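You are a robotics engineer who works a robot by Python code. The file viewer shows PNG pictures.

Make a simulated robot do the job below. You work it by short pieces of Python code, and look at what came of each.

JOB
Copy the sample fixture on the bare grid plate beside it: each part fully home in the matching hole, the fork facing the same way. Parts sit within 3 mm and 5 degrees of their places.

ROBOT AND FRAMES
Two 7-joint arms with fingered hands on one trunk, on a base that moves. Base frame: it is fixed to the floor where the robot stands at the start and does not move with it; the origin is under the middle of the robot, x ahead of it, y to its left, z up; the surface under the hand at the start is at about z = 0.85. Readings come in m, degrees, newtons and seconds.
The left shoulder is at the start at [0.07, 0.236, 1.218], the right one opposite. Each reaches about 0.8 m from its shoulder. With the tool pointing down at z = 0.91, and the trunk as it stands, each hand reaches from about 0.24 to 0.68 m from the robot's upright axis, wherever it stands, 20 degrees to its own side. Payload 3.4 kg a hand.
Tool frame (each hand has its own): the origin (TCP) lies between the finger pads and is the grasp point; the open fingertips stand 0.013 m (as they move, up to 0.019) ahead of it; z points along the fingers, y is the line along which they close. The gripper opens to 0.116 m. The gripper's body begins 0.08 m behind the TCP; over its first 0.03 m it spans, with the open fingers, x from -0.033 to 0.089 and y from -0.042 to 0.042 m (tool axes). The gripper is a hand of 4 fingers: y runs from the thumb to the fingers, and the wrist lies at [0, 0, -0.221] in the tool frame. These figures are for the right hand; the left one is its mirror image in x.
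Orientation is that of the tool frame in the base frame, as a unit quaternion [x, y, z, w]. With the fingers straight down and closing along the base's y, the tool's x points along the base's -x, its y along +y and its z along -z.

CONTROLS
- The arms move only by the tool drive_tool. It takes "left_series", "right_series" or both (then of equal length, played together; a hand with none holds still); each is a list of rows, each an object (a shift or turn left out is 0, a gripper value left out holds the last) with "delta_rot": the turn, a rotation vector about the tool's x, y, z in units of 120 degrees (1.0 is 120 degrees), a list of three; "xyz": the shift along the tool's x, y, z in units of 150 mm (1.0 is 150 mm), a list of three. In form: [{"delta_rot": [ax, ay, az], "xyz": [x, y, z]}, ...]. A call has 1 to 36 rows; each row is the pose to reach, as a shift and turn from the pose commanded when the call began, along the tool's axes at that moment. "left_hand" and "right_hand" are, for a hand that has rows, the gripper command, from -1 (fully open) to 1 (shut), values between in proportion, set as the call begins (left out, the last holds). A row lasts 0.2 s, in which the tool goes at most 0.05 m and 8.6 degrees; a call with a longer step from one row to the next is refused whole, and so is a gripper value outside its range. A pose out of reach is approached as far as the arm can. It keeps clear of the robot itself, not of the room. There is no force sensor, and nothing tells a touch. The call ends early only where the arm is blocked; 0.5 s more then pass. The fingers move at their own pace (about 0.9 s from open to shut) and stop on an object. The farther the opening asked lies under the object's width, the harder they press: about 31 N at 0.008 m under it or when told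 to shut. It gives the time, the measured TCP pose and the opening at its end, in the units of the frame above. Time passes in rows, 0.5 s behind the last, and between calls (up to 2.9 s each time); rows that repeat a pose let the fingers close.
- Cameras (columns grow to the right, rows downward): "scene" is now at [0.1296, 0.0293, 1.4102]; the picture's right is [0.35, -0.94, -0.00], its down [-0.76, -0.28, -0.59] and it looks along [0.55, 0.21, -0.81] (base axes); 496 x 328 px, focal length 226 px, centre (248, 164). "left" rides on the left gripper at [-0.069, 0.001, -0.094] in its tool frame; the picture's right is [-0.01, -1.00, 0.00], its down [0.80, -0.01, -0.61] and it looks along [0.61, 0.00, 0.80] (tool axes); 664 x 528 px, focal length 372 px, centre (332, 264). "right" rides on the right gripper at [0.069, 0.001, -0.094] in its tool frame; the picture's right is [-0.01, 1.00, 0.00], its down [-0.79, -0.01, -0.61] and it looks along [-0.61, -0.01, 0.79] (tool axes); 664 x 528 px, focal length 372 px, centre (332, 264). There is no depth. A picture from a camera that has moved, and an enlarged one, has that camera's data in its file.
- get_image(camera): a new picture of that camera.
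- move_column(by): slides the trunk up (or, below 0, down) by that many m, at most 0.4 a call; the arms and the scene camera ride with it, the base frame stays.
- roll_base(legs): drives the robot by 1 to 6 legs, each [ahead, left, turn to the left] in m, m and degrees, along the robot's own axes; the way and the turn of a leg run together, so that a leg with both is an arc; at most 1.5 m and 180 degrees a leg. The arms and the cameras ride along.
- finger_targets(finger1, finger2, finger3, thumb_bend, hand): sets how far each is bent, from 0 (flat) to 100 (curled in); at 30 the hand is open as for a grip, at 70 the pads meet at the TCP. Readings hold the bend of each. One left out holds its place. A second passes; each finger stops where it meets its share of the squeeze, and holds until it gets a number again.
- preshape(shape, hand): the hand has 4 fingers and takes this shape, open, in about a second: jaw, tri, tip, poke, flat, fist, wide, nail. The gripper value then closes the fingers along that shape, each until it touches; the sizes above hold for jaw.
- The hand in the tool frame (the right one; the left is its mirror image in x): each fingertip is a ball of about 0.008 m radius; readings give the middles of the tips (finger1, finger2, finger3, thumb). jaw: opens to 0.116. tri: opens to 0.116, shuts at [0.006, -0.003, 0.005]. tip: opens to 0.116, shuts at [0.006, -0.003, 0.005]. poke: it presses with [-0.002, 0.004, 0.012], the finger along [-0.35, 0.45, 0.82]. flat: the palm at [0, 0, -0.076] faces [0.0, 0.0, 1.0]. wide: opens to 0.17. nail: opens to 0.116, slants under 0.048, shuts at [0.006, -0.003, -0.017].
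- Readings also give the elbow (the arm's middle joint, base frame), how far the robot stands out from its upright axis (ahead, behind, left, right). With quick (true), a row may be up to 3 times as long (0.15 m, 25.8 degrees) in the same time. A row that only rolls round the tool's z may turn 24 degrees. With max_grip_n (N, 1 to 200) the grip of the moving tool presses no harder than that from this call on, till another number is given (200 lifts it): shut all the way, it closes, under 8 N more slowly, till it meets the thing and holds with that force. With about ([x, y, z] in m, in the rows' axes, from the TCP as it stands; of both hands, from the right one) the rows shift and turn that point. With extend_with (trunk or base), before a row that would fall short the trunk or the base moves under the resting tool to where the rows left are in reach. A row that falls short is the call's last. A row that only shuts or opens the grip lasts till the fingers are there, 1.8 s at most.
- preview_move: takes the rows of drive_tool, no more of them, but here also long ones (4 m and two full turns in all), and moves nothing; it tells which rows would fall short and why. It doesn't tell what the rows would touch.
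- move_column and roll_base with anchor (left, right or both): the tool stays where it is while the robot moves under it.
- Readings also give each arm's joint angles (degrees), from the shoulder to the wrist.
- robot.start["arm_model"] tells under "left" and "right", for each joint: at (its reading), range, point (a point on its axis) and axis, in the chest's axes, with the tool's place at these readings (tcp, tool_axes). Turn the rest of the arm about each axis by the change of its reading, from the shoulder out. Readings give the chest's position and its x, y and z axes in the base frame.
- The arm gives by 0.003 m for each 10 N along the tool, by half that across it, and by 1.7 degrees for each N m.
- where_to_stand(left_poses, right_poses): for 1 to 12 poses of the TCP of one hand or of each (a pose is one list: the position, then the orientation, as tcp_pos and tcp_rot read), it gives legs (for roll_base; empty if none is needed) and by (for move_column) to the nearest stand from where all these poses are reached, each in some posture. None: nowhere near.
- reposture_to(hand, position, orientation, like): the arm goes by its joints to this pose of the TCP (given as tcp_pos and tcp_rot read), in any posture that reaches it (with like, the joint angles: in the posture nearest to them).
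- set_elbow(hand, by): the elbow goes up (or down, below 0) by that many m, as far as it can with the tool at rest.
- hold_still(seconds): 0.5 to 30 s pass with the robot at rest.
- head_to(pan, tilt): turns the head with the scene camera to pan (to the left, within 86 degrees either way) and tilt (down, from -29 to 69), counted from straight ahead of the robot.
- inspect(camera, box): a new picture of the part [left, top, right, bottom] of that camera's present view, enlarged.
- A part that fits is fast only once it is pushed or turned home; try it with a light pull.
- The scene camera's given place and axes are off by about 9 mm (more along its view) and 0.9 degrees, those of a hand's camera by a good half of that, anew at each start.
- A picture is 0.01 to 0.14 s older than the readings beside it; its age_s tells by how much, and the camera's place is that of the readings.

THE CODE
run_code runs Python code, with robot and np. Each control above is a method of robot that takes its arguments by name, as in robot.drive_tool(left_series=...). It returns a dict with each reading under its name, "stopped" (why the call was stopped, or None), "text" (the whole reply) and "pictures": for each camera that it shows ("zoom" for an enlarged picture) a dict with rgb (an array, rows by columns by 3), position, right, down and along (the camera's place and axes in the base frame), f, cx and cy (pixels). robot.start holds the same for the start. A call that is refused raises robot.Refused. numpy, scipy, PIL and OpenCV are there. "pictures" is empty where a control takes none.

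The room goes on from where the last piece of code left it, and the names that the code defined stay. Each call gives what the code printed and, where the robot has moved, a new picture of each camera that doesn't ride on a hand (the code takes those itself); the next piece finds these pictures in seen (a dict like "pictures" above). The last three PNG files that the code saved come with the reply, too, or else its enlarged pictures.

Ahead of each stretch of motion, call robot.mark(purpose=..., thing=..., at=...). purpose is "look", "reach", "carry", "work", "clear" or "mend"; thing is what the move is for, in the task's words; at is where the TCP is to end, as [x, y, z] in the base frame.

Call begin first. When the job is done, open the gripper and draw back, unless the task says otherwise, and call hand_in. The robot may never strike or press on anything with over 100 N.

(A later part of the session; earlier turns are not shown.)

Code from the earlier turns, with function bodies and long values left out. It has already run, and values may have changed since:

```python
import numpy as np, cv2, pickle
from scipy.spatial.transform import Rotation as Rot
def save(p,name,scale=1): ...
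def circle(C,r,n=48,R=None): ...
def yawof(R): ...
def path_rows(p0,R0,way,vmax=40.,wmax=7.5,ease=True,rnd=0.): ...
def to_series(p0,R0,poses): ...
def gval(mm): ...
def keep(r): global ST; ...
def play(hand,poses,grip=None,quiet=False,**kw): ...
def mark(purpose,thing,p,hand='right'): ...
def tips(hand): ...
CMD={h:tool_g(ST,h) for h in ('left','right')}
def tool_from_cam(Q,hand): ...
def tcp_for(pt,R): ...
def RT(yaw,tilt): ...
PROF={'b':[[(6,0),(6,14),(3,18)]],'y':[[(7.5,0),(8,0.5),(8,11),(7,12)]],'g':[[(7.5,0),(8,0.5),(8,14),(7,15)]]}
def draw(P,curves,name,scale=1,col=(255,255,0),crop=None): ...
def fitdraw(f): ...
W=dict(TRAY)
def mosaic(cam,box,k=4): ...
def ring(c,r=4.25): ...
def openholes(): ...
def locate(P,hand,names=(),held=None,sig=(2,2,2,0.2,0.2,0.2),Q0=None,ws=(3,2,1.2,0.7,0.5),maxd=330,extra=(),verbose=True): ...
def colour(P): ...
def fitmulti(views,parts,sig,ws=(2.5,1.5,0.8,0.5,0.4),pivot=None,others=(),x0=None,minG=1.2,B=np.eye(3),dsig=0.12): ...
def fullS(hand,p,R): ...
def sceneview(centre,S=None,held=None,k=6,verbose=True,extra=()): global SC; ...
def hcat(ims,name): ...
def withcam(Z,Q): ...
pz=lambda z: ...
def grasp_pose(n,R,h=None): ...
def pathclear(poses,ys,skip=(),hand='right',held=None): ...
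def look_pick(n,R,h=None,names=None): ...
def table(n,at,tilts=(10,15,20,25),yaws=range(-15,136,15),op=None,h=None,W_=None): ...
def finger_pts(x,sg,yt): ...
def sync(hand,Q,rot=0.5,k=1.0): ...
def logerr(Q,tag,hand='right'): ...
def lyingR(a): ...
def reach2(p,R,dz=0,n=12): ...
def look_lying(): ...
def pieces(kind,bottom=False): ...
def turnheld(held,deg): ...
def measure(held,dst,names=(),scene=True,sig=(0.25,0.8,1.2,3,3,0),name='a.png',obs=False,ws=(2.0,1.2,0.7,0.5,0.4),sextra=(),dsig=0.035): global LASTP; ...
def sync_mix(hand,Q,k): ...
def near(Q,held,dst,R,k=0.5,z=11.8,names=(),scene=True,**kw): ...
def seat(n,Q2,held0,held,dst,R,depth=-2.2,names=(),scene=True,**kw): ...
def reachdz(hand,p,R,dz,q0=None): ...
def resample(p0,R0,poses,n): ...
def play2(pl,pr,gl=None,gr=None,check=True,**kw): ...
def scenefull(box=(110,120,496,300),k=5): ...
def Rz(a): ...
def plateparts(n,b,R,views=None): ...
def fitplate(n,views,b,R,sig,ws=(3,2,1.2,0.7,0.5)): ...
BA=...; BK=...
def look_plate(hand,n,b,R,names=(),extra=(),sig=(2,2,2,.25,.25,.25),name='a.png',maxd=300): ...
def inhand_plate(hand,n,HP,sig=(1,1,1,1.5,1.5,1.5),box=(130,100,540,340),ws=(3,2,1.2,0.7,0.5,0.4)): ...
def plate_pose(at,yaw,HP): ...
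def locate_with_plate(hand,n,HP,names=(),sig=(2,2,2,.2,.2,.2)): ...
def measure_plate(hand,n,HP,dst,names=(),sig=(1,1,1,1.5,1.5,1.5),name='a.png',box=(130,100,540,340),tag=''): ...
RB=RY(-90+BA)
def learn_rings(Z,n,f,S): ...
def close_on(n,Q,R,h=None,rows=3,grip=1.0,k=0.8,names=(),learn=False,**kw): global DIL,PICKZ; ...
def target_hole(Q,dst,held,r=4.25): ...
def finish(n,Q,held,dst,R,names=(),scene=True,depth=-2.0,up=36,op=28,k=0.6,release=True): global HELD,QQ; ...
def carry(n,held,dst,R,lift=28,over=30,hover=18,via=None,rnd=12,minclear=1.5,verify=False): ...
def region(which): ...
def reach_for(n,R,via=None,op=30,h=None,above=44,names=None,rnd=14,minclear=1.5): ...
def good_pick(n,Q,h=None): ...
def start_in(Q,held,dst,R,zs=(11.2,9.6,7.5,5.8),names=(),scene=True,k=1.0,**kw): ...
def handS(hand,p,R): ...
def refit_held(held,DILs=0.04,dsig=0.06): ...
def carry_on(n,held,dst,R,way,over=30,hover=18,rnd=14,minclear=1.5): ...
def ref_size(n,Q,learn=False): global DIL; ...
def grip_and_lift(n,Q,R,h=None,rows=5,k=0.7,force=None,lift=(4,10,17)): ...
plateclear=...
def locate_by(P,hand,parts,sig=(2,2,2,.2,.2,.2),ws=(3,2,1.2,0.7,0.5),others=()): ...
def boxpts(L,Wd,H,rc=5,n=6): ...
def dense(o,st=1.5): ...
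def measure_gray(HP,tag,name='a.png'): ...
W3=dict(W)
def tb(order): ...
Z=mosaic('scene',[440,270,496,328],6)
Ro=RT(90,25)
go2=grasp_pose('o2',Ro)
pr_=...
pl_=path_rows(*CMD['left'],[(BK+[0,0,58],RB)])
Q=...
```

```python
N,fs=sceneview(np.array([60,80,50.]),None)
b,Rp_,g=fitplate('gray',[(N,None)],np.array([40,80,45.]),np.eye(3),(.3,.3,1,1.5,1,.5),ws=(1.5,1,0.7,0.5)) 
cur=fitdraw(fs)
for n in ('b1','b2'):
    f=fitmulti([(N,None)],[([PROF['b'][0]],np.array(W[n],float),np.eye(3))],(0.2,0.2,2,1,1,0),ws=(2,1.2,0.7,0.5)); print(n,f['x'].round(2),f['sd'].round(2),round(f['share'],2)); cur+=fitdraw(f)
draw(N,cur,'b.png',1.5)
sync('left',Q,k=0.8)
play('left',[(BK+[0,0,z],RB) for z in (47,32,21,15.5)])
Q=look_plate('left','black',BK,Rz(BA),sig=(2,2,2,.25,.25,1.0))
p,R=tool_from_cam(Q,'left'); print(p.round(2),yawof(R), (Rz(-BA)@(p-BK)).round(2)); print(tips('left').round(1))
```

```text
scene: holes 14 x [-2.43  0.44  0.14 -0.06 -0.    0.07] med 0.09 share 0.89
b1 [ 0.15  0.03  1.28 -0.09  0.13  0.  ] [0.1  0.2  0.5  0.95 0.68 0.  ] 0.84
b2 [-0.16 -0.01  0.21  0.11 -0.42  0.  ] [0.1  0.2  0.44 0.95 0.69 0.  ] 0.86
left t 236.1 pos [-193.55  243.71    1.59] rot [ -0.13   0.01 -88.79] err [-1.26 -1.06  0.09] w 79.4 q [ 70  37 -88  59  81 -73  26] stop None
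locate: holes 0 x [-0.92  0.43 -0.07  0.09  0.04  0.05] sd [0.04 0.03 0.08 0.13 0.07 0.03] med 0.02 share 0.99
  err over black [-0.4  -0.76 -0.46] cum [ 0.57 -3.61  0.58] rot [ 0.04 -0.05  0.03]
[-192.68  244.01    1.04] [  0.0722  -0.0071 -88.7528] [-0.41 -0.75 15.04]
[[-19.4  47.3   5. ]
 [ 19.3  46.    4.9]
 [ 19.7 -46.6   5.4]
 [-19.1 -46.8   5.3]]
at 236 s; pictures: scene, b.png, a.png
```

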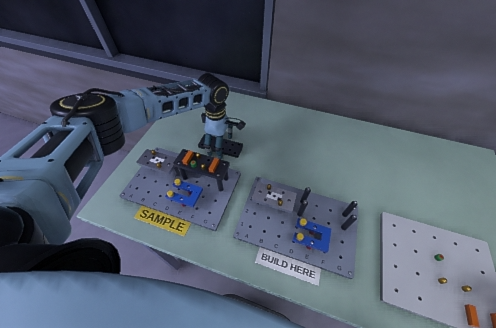

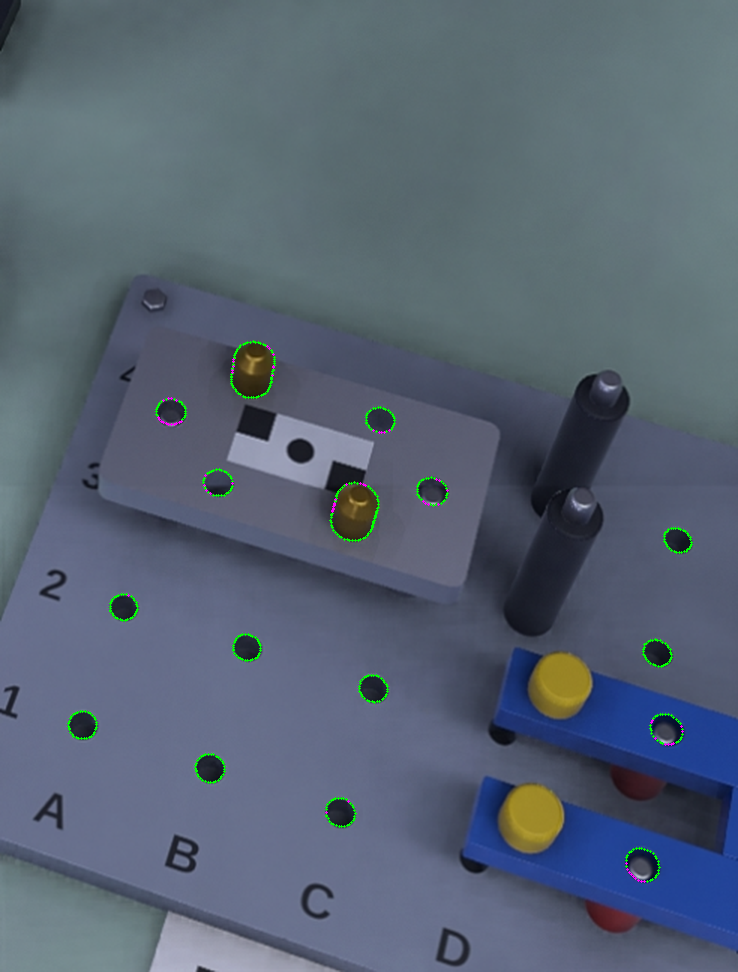

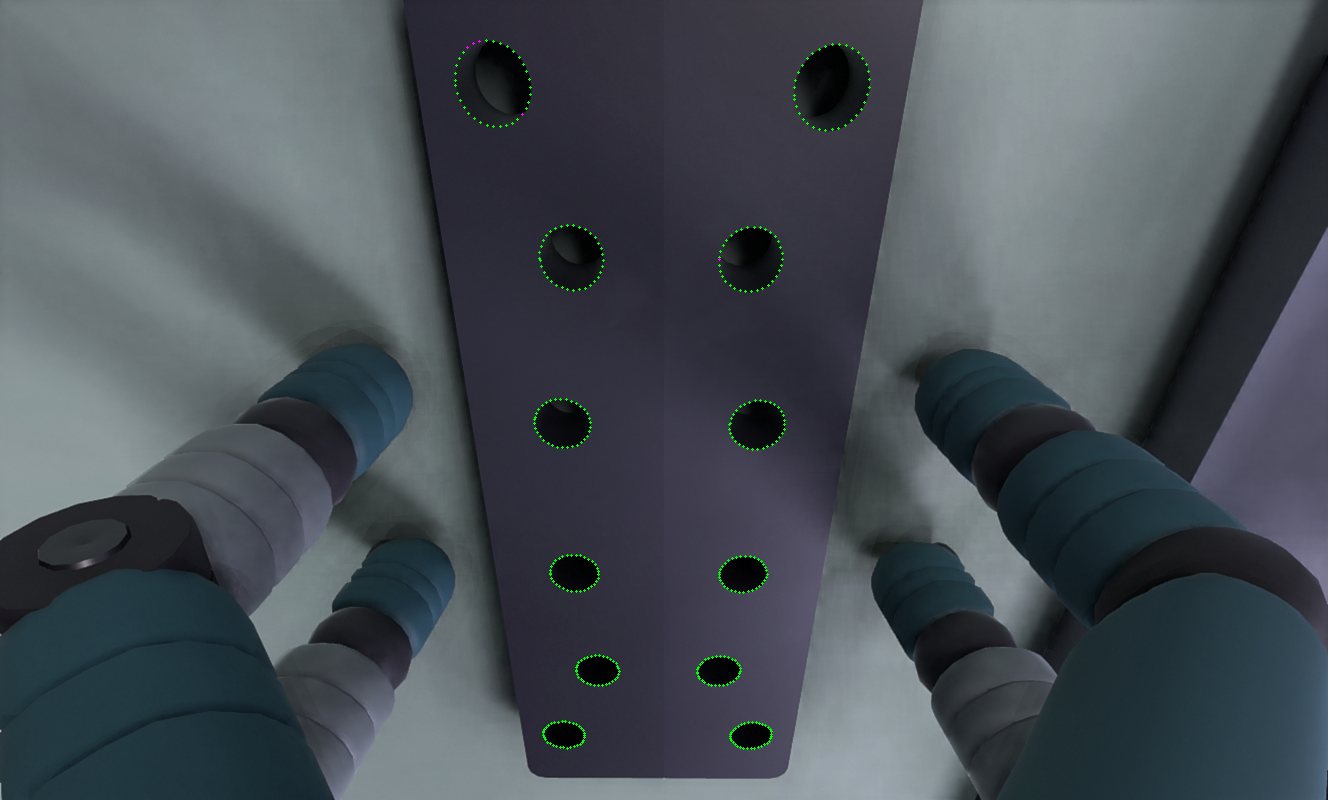

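```python
sync('left',Q,k=0.7)
g=(BK+[0,0,13.2],RB)
play('left',[g]*5,grip=1.0,max_grip_n=24)
print(tips('left').round(1))
p,R=g; HP=(R.T@(BK-p),R.T@Rz(BA))
BOXK=(220,0,450,390)
HP,im=inhand_plate('left','black',HP,box=BOXK)
dst=np.array([179.95,100.1,70.])
if 50<ST['left_width']*1000<59:
    mark('carry','black plate',plate_pose(dst,0,HP)[0],'left')
    play('left',[(g[0]+[0,0,z],RB) for z in (1,5,13)],quiet=True)
    print(tips('left').round(1))
    HP,im=inhand_plate('left','black',HP,box=BOXK)
hcat([im],'a.png'); print(np.degrees(Rot.from_matrix(RB@HP[1]@Rz(-BA)).as_rotvec()).round(2))
```

```text
left t 237.7 pos [-193.06  244.52    0.29] rot [  0.13  -0.01 -88.7 ] err [-0.77 -0.25  1.09] w 55.6 q [ 70  36 -88  59  81 -73  25] stop None
[[-19.8  35.9   4.9]
 [ 19.4  36.4   3.2]
 [ 19.1 -36.    4.2]
 [-19.1 -35.8   4.7]]
in hand [-0.17  0.23 13.95] x [-0.18  0.25  0.75  0.15  0.09 -0.29] sd [0.05 0.03 0.08 0.14 0.07 0.03] dil [-0.] share 1.0
[[-19.5  34.4   5. ]
 [ 18.9  34.1   4. ]
 [ 18.8 -32.2   3.3]
 [-18.7 -33.2   4.2]]
in hand [-0.23  0.6  13.7 ] x [-0.02  0.39 -0.26  0.22 -0.45 -0.05] sd [0.05 0.03 0.08 0.14 0.07 0.03] dil [-0.] share 1.0
[-0.36 -0.36  0.34]
at 239 s; pictures: scene, a.png
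```

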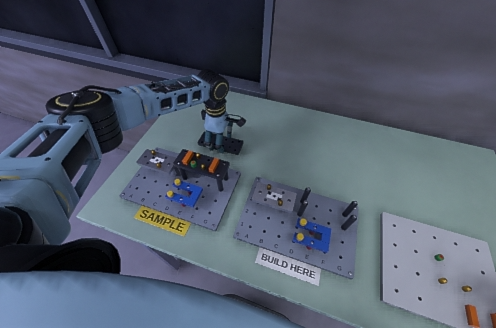

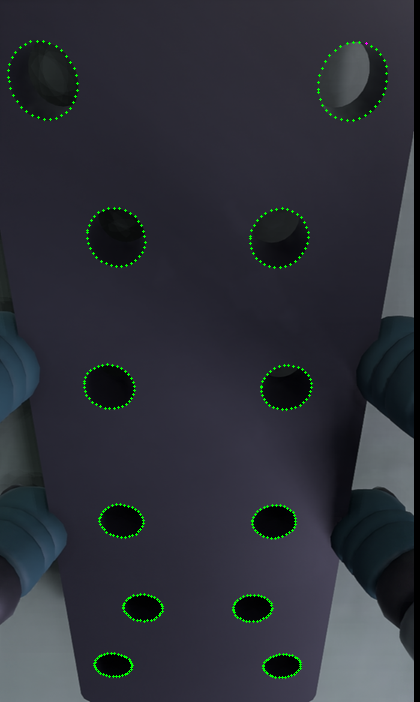

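```python
way=[plate_pose(BK+[12,2,65],BA,HP),plate_pose([-20,236,102],0.5,HP),plate_pose([155,150,104],0,HP),plate_pose(dst+[0,0,30],0,HP),plate_pose(dst+[0,0,19],0,HP)]
poses=path_rows(*CMD['left'],way,rnd=25)+[plate_pose(dst+[0,0,16],0,HP)]
print(len(poses),pathclear(poses,[(36,36)],hand='left'),plateclear(poses[:-2],HP,75,30,'left'))
print(np.array([p for p,R in poses]).round(0))
t=robot.preview_move(left_series=to_series(*CMD['left'],poses))['text']; print(t[:60])
if 'every row is in reach' in t and plateclear(poses[:-2],HP,75,30,'left')[0]>8:
    play('left',poses)
    Q,HP=measure_plate('left','black',HP,dst,box=BOXK,tag='black hover')
```

```text
14 (np.float64(24.1), 'k4', 11) (np.float64(18.5), 'k4', 12)
[[-187.  245.   35.]
 [-167.  245.   67.]
 [-131.  243.   81.]
 [ -93.  240.   92.]
 [ -56.  238.  104.]
 [ -19.  232.  114.]
 [  17.  217.  116.]
 [  52.  200.  117.]
 [  87.  183.  117.]
 [ 122.  165.  117.]
 [ 155.  144.  117.]
 [ 174.  111.  112.]
 [ 180.   99.  103.]
 [ 180.   99.  100.]]
every row is in reach
left fingertips at the last pose, as n
left t 242.1 pos [179.54  99.64 101.09] rot [ -0.29   0.8  -90.17] err [-0.25  0.23  1.39] w 51.5 q [ 79  -1 -90  77  78 -88  79] stop None
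in hand [-0.32  0.62 13.8 ] x [-0.08  0.02  0.11  0.02 -0.04  0.  ] sd [0.05 0.03 0.08 0.15 0.07 0.03] dil [0.02] share 0.97
locate: holes 2 x [-1.   -0.45 -0.11 -0.01  0.01  0.01] sd [0.46 0.43 0.59 0.19 0.18 0.13] med 0.03 share 1.0
plate off [ 1.26 -0.3  16.55] rot [0.04 0.3  0.24]
  err black hover [ 1.26 -0.33  0.66] cum [ 1.95 -3.72  1.38] rot [0.06 0.34 0.25]
  post holes (bottom) off [[1.35, -0.56, 16.85], [1.18, -0.56, 16.89], [1.34, -0.05, 16.22], [1.17, -0.05, 16.25]]
at 242 s; pictures: scene, a.png
```

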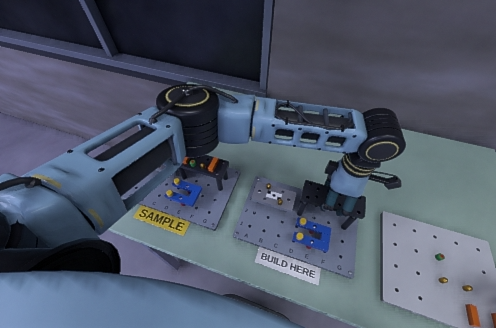

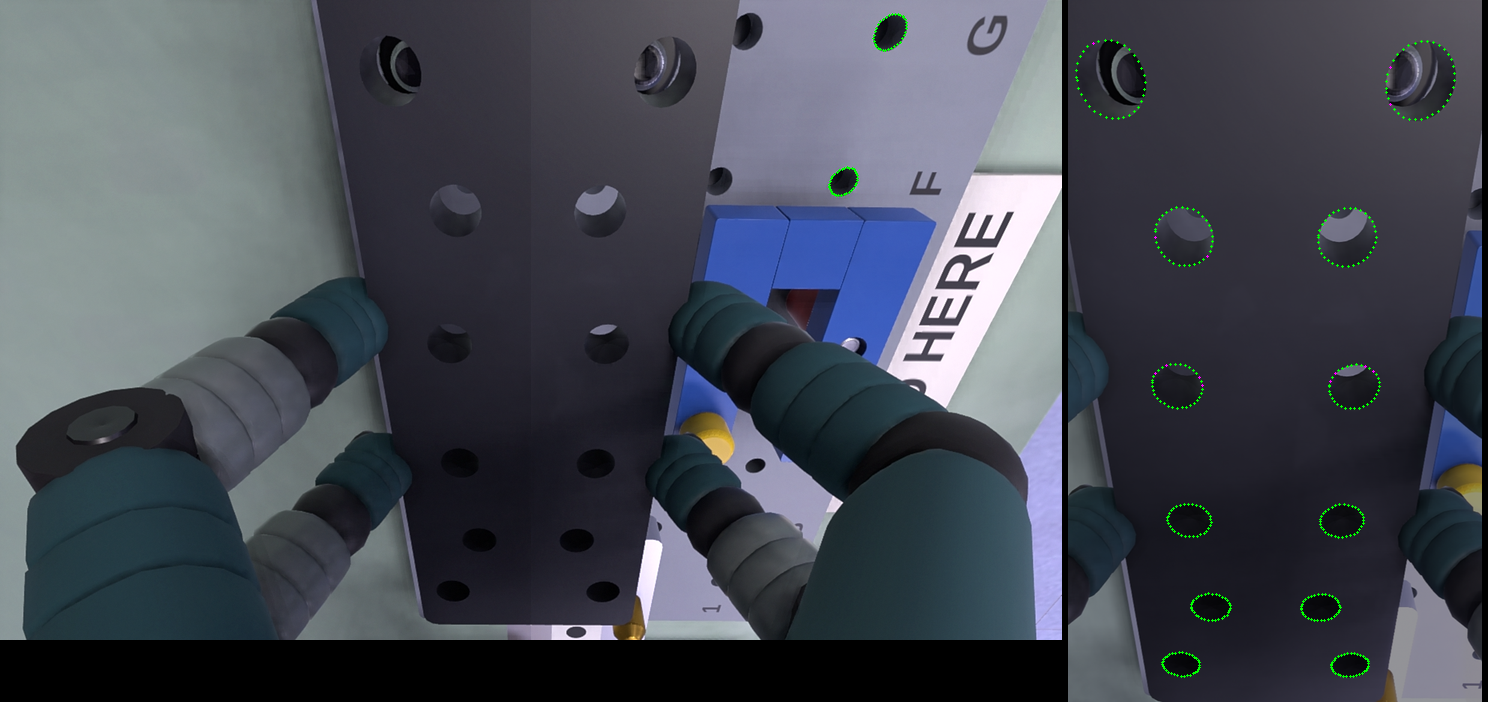

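```python
KP={'k1':(240.22,80.36),'k2':(239.7,120.11),'k3':(119.7,79.84),'k4':(120.13,120.19)}
def measure_black(HP,tag,name='a.png',rings=((240,0,0),(200,0,0),(80,0,0))):
    HP,im=inhand_plate('left','black',HP,box=BOXK,sig=(.5,.5,1,1.5,1.5,1))
    P=mosaic('left',[0,0,664,400],2); Q,f=locate_by(P,'left',[ring(c) for c in rings]); p,R=tool_from_cam(Q,'left')
    b=p+R@HP[0]; Rp=R@HP[1]; logerr(Q,tag,'left')
    offs=np.array([(b+Rp@[x,y,0])-(dst+[x,y,0]) for x in(-60,60) for y in(-20,20)]); print('plate off',(b-dst).round(2),'rot',np.degrees(Rot.from_matrix(Rp).as_rotvec()).round(2),'holes',offs.round(2).tolist())
    Z=withcam(mosaic('left',[210,10,450,80],6),Q)
    a=draw(Z,[(np.concatenate([circle([*KP[k],80],2.95) for k in('k1','k2')]),(0,255,0)),(np.concatenate([circle([*KP[k],79],3.9) for k in('k1','k2')]),(255,255,0))],name)
    N,fs=sceneview(dst+[0,0,0],fullS('left',p,R))
    B0=boxpts(75,30,12); Xb=np.concatenate([dense(B0[:24],3),dense(B0[24:],3)])@Rp.T+b
    g=fitmulti([(N,fullS('left',p,R))],[q for q in plateparts('black',b,Rp) if abs(q[1][0]-180)>35],(1,1,0.3,0.1,0.1,0.5),ws=(1.5,1,0.7,0.5),pivot=b,dsig=0.08,minG=0.5); print('scene says',g['x'].round(2),g['sd'].round(2),round(g['share'],2),len(g['pts']))
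    hcat([draw(Q,fitdraw(f),None,0.75),draw(N,fitdraw(fs)+[(Xb,(255,255,0))]+fitdraw(g),None,1.3)],'b.png'); return Q,HP,offs
Q,HP,offs=measure_black(HP,'black hover')
```

```text
in hand [-0.32  0.62 13.81] x [-0.  0.  0. -0.  0.  0.] sd [0.05 0.03 0.08 0.15 0.07 0.03] dil [0.02] share 0.97
locate_by: x [-1.02 -0.39 -0.14 -0.02  0.02  0.05] sd [0.52 0.68 0.55 0.19 0.13 0.08] share 1.0 n 86
  err black hover [ 1.32 -0.31  0.67] cum [ 2.   -3.69  1.38] rot [0.07 0.33 0.21]
plate off [ 1.32 -0.27 16.56] rot [0.05 0.3  0.2 ] holes [[1.39, -0.49, 16.85], [1.25, -0.49, 16.89], [1.39, -0.06, 16.23], [1.25, -0.06, 16.27]]
scene: holes 6 x [-3.55  0.55  0.05 -0.02  0.    0.02] med 0.09 share 0.83
scene says [-0.6   0.1   0.06 -0.   -0.03  0.21] [0.09 0.18 0.26 0.1  0.1  0.1 ] 0.73 173
at 242 s; pictures: a.png, b.png
```

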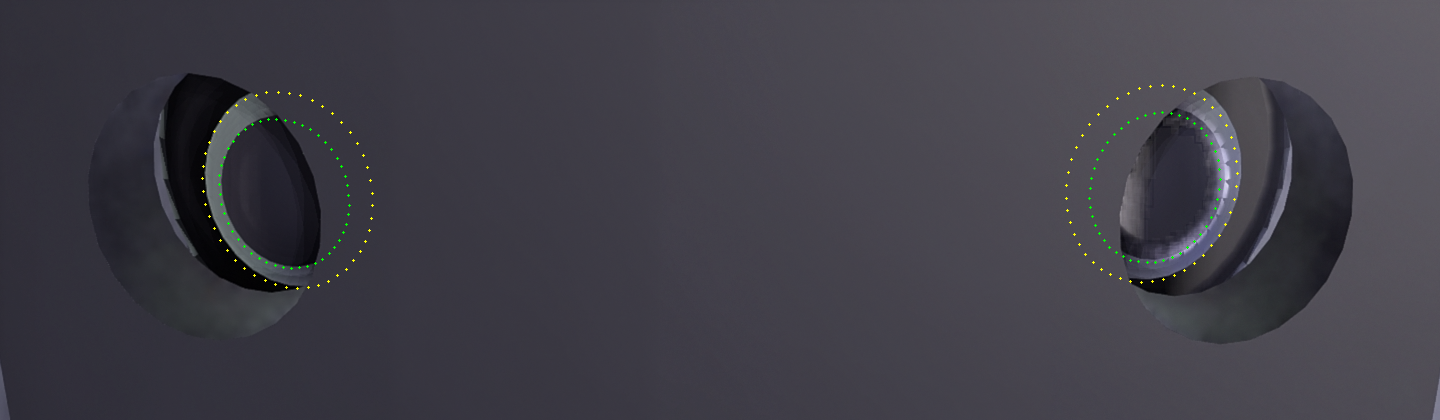

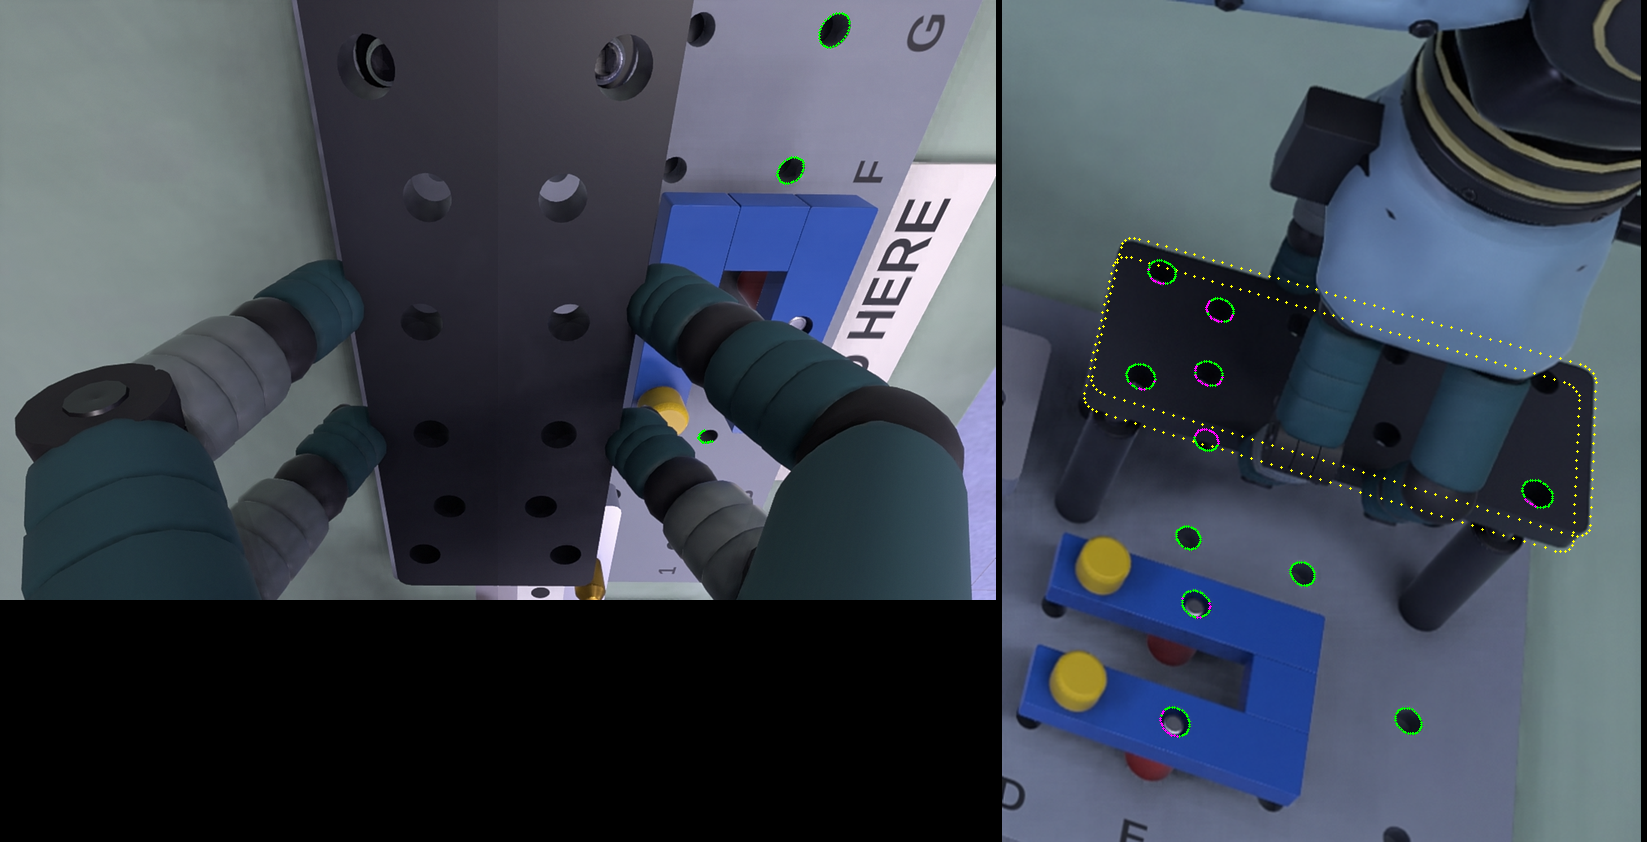

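```python
sync('left',Q,rot=0.8,k=0.85)
play('left',[plate_pose(dst+[0,0,z],0,HP) for z in (13.2,11.7)],quiet=True)
Q,HP,offs=measure_black(HP,'black near')
if np.abs(offs[:,:2]).max()<0.75:
    sync('left',Q,k=0.85)
    play('left',[plate_pose(dst+[0,0,z],0,HP) for z in (11,9.6,7.5,5.8)],quiet=True)
    Q,HP2,offs=measure_black(HP,'black in','c.png')
```

```text
in hand [-0.33  0.62 13.8 ] x [-0.01  0.   -0.01  0.01 -0.   -0.  ] sd [0.05 0.03 0.08 0.15 0.07 0.03] dil [0.01] share 0.97
locate_by: x [-1.5  -1.06 -0.2  -0.04  0.06  0.11] sd [0.52 0.67 0.53 0.19 0.13 0.08] share 1.0 n 83
  err black near [ 0.58  0.57 -0.34] cum [ 2.38 -3.07  0.95] rot [ 0.07 -0.16 -0.31]
plate off [ 0.63  0.59 11.37] rot [ 0.06 -0.17 -0.31] holes [[0.52, 0.92, 11.18], [0.74, 0.92, 11.22], [0.52, 0.26, 11.53], [0.74, 0.26, 11.57]]
scene: holes 6 x [-3.53  0.65 -0.01 -0.02 -0.    0.01] med 0.11 share 0.77
scene says [-0.49  0.12  0.07 -0.   -0.03  0.2 ] [0.09 0.18 0.27 0.1  0.1  0.1 ] 0.72 173
at 243 s; pictures: scene, a.png, b.png
```

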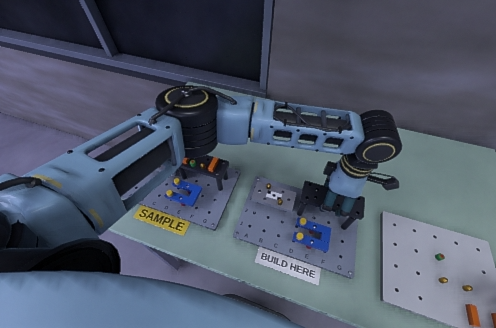

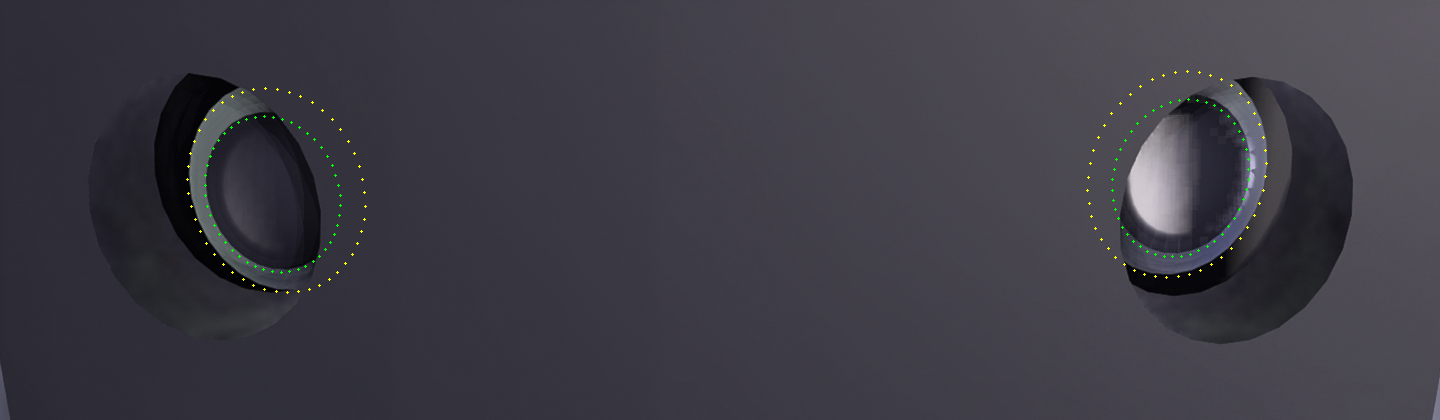

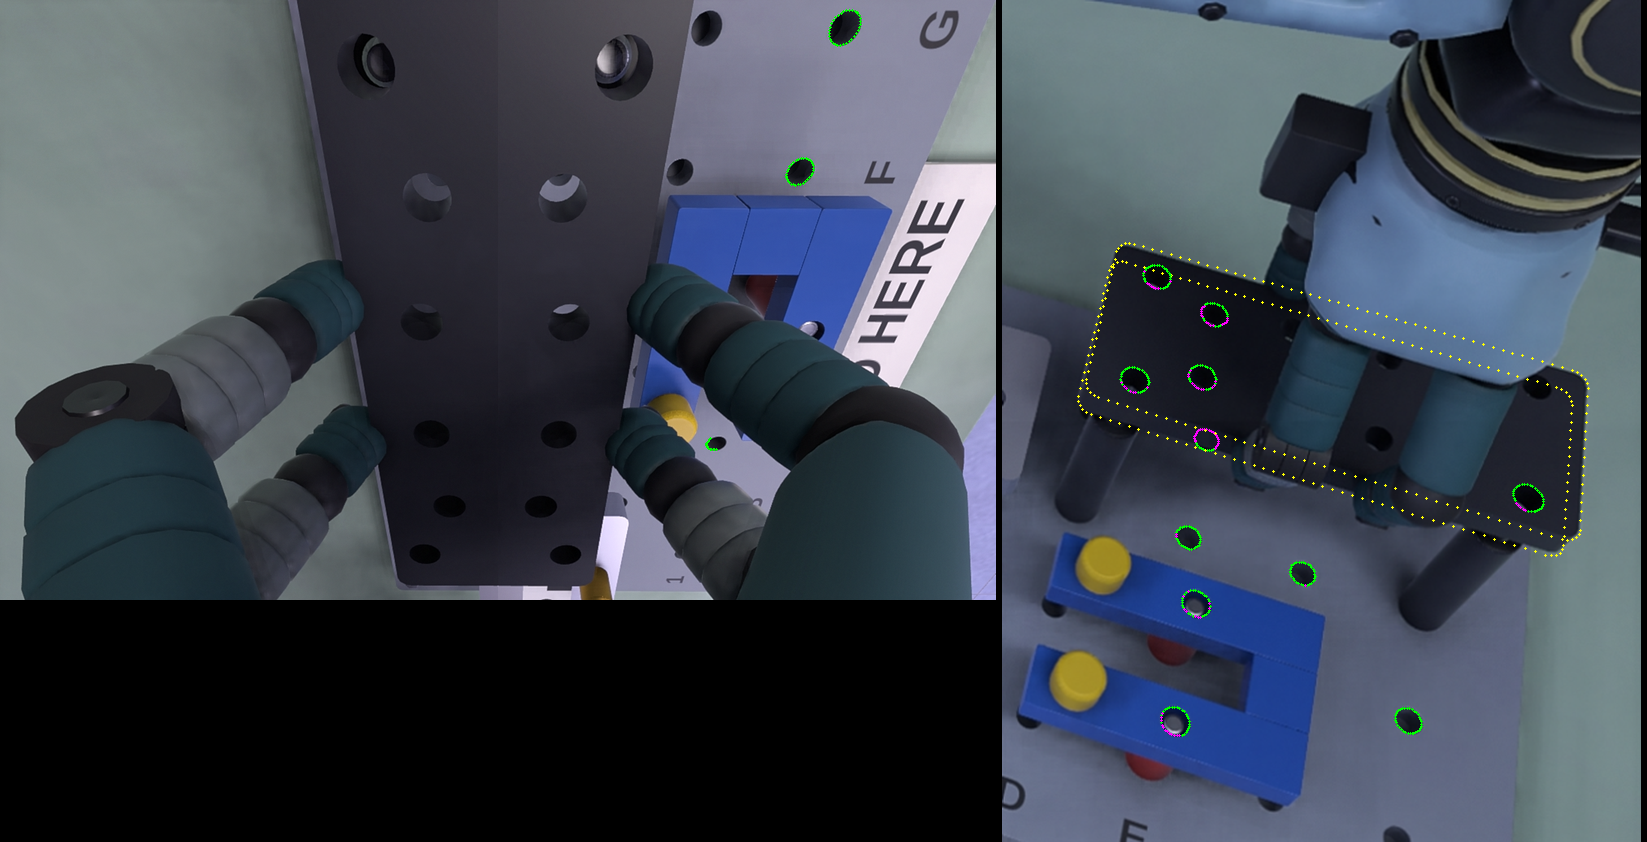

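```python
sync('left',Q,rot=0.6,k=0.8)
play('left',[plate_pose(dst+[0,0,z],0,HP) for z in (11,9.8,7.8,5.8)],quiet=True)
Q,HP2,offs=measure_black(HP,'black in')
```

```text
in hand [-0.32  0.57 13.81] x [ 0.01 -0.05  0.01 -0.01  0.04 -0.  ] sd [0.05 0.03 0.08 0.15 0.07 0.03] dil [0.02] share 0.97
locate_by: x [ 0.21 -0.83  0.61 -0.04  0.07  0.07] sd [0.5  0.66 0.53 0.19 0.13 0.09] share 1.0 n 82
  err black in [-0.03  0.42 -0.07] cum [ 2.23 -2.76  0.94] rot [ 0.16 -0.03 -0.32]
plate off [-0.03  0.42  5.71] rot [ 0.17  0.01 -0.31] holes [[-0.14, 0.74, 5.67], [0.08, 0.74, 5.79], [-0.14, 0.09, 5.64], [0.08, 0.09, 5.76]]
scene: holes 6 x [-3.51  0.71 -0.05 -0.02  0.    0.01] med 0.1 share 0.76
scene says [-0.76  0.16  0.06 -0.01 -0.03  0.3 ] [0.09 0.18 0.27 0.1  0.1  0.1 ] 0.76 173
at 244 s; pictures: scene, a.png, b.png
```

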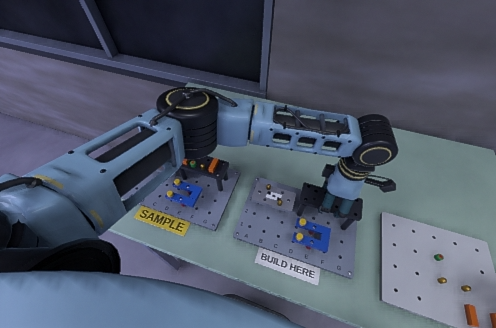

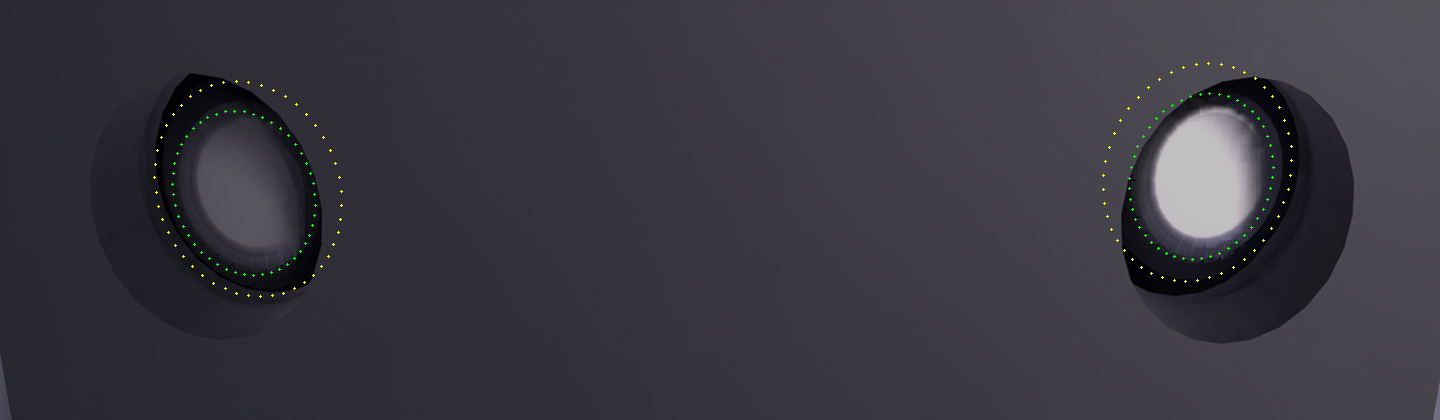

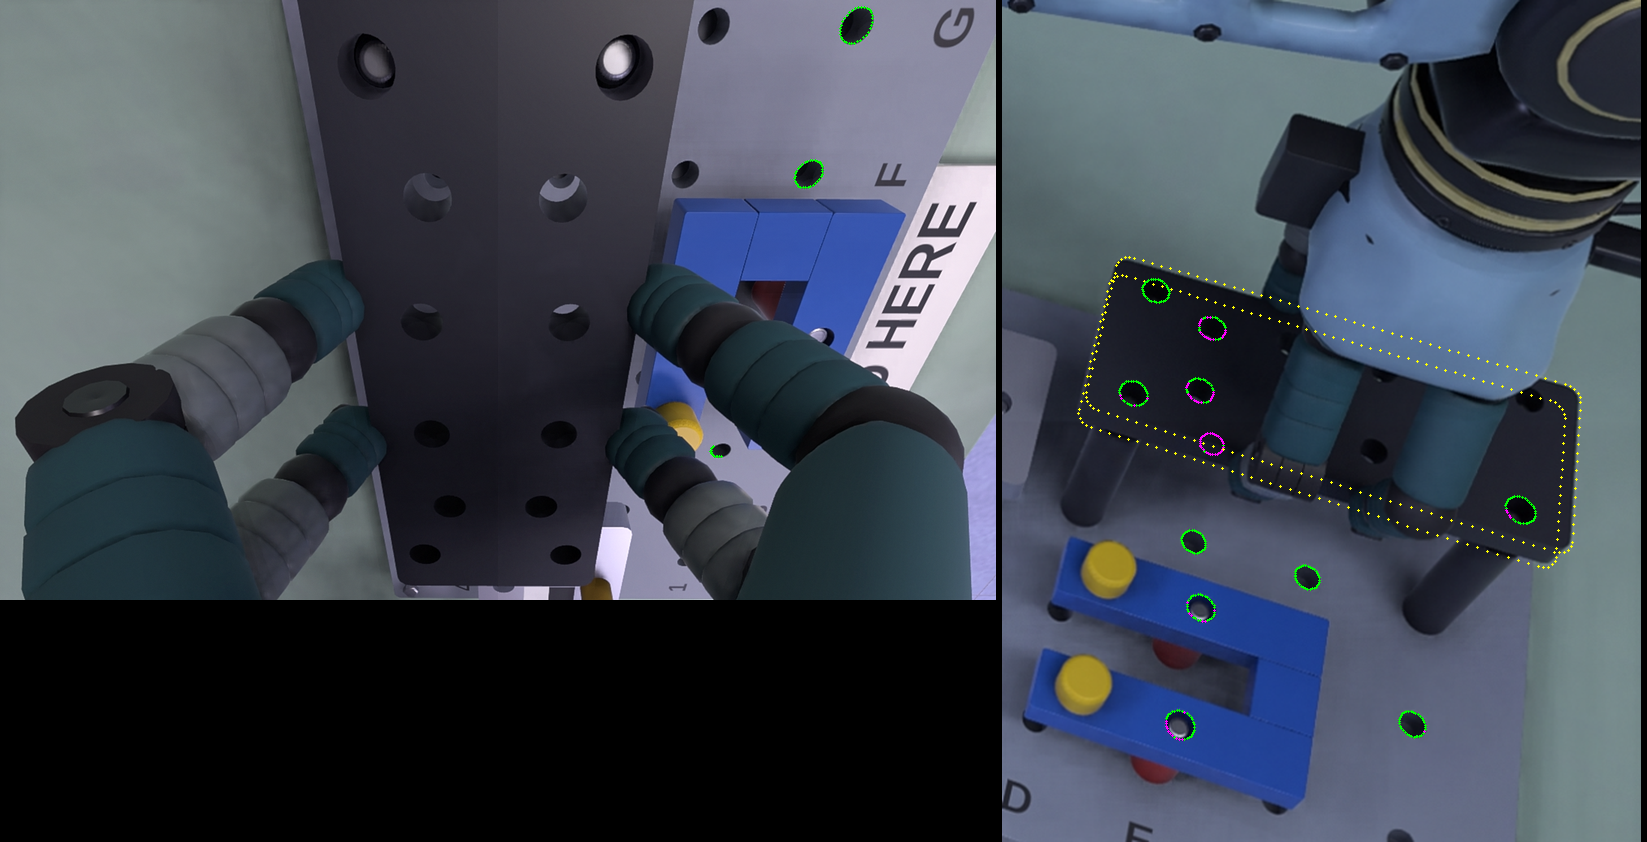

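```python
mark('work','black plate',plate_pose(dst,0,HP)[0],'left')
e=np.array([0,0.25,0])
play('left',[plate_pose(dst-e+[0,0,z],0.1,HP) for z in (3,0,-3)],quiet=True)
Q,HP3,offs=measure_black(HP,'black seat',rings=((240,0,0),(200,0,0),(240,40,0),(200,40,0),(80,0,0)))
```

```text
in hand [-0.26  0.58 13.51] x [ 0.06 -0.04 -0.29  0.01  0.12  0.04] sd [0.04 0.03 0.07 0.15 0.07 0.03] dil [0.02] share 0.98
locate_by: x [-0.38 -0.77 -0.53  0.03  0.06 -0.06] sd [0.4  0.49 0.41 0.16 0.11 0.07] share 1.0 n 143
  err black seat [-0.22 -0.17  2.93] cum [ 2.05 -3.36  3.94] rot [ 0.16 -0.14  0.14]
plate off [-0.25 -0.42  0.22] rot [ 0.15 -0.02  0.2 ] holes [[-0.18, -0.64, 0.15], [-0.32, -0.64, 0.25], [-0.18, -0.21, 0.19], [-0.32, -0.21, 0.29]]
scene: holes 6 x [-3.37  1.05 -0.17 -0.02  0.01  0.02] med 0.1 share 0.79
scene says [-0.44  0.14  0.01 -0.   -0.01  0.21] [0.09 0.18 0.27 0.1  0.1  0.1 ] 0.71 173
at 245 s; pictures: scene, a.png, b.png
```

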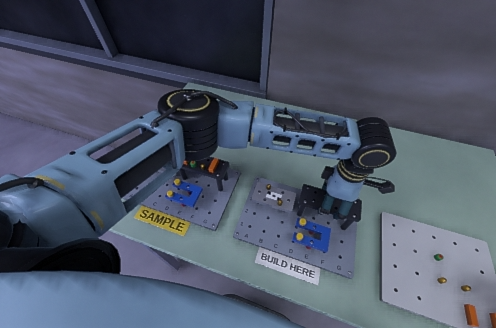

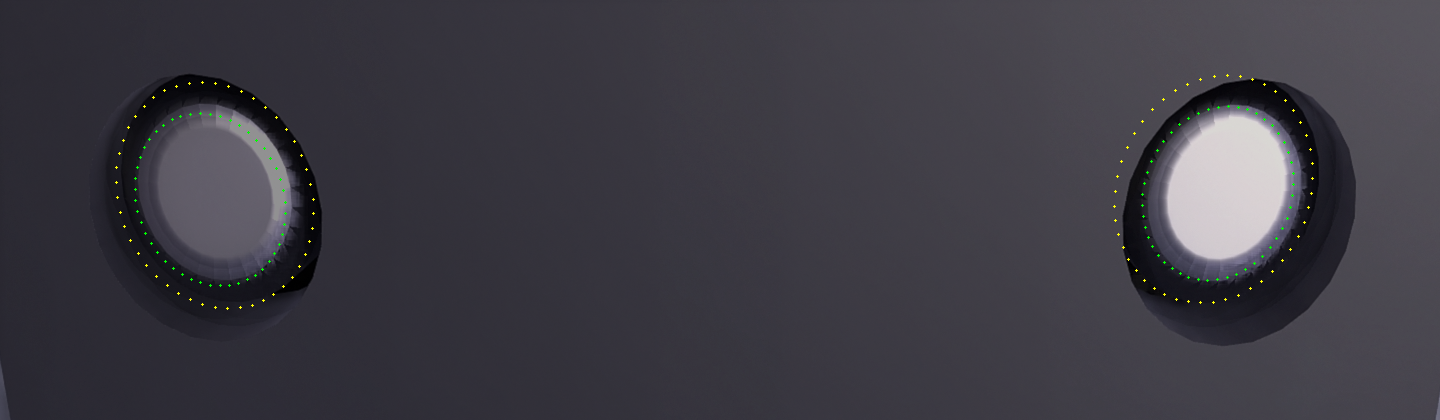

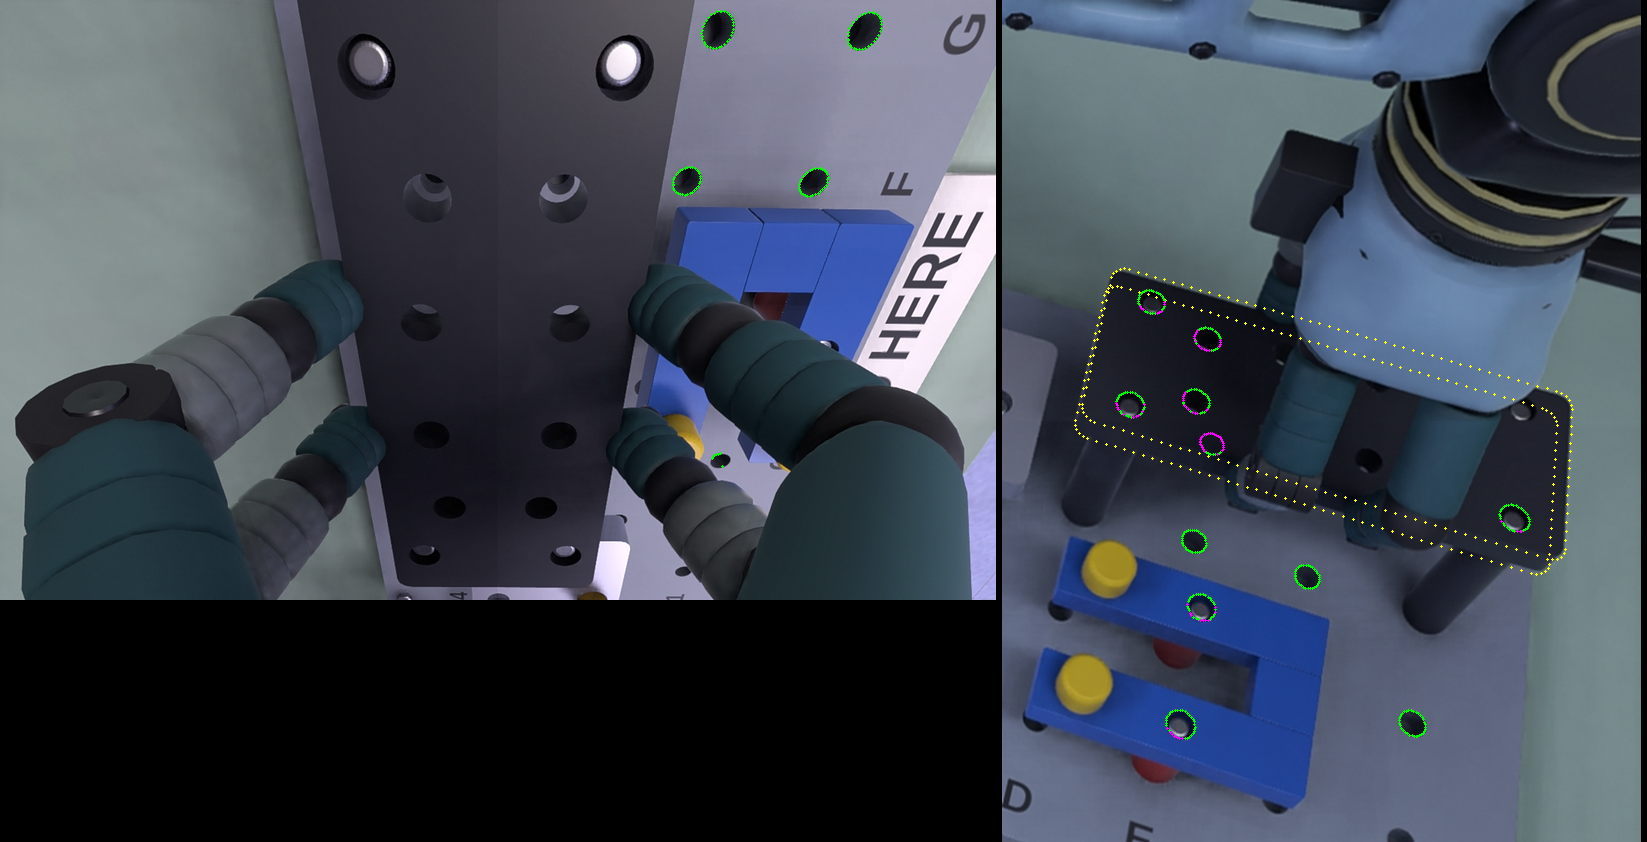

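```python
W['black']=(180.,100.,70.)
p0,R0=CMD['left']; mark('clear','black plate',p0+[0,0,60],'left')
play('left',[(p0+[0,0,2.5],R0)]*2+[(p0+[0,0,20],R0),(p0+[0,0,60],R0)],grip=gval(78))
P=mosaic('left',[0,0,664,528],2); QL,f=locate(P,'left',maxd=400); logerr(QL,'up black','left'); p,R=tool_from_cam(QL,'left')
print([h.round(0).tolist() for h,r in openholes() if h[2]==0 and h[0]<300])
draw(QL,fitdraw(f),'a.png',1)
```

```text
left t 246.3 pos [179.11  98.61 141.69] rot [  0.07   0.63 -90.17] err [-0.6  -0.53  0.89] w 76.1 q [ 82  -1 -86  78  81 -92  79] stop None
locate: holes 23 x [-0.85 -1.49  1.04  0.12 -0.03  0.14] sd [0.04 0.04 0.07 0.03 0.02 0.02] med 0.09 share 0.81
  err up black [1.64 1.13 0.45] cum [ 3.91 -2.06  1.46] rot [-0.04 -0.03  0.07]
[[0.0, 0.0, 0.0], [0.0, 40.0, 0.0], [0.0, 120.0, 0.0], [40.0, 0.0, 0.0], [40.0, 40.0, 0.0], [40.0, 80.0, 0.0], [40.0, 120.0, 0.0], [80.0, 0.0, 0.0], [80.0, 40.0, 0.0], [80.0, 120.0, 0.0], [120.0, 0.0, 0.0], [120.0, 40.0, 0.0], [160.0, 80.0, 0.0], [160.0, 120.0, 0.0], [200.0, 0.0, 0.0], [200.0, 40.0, 0.0], [200.0, 80.0, 0.0], [200.0, 120.0, 0.0], [240.0, 0.0, 0.0], [240.0, 40.0, 0.0]]
at 246 s; pictures: scene, a.png
```

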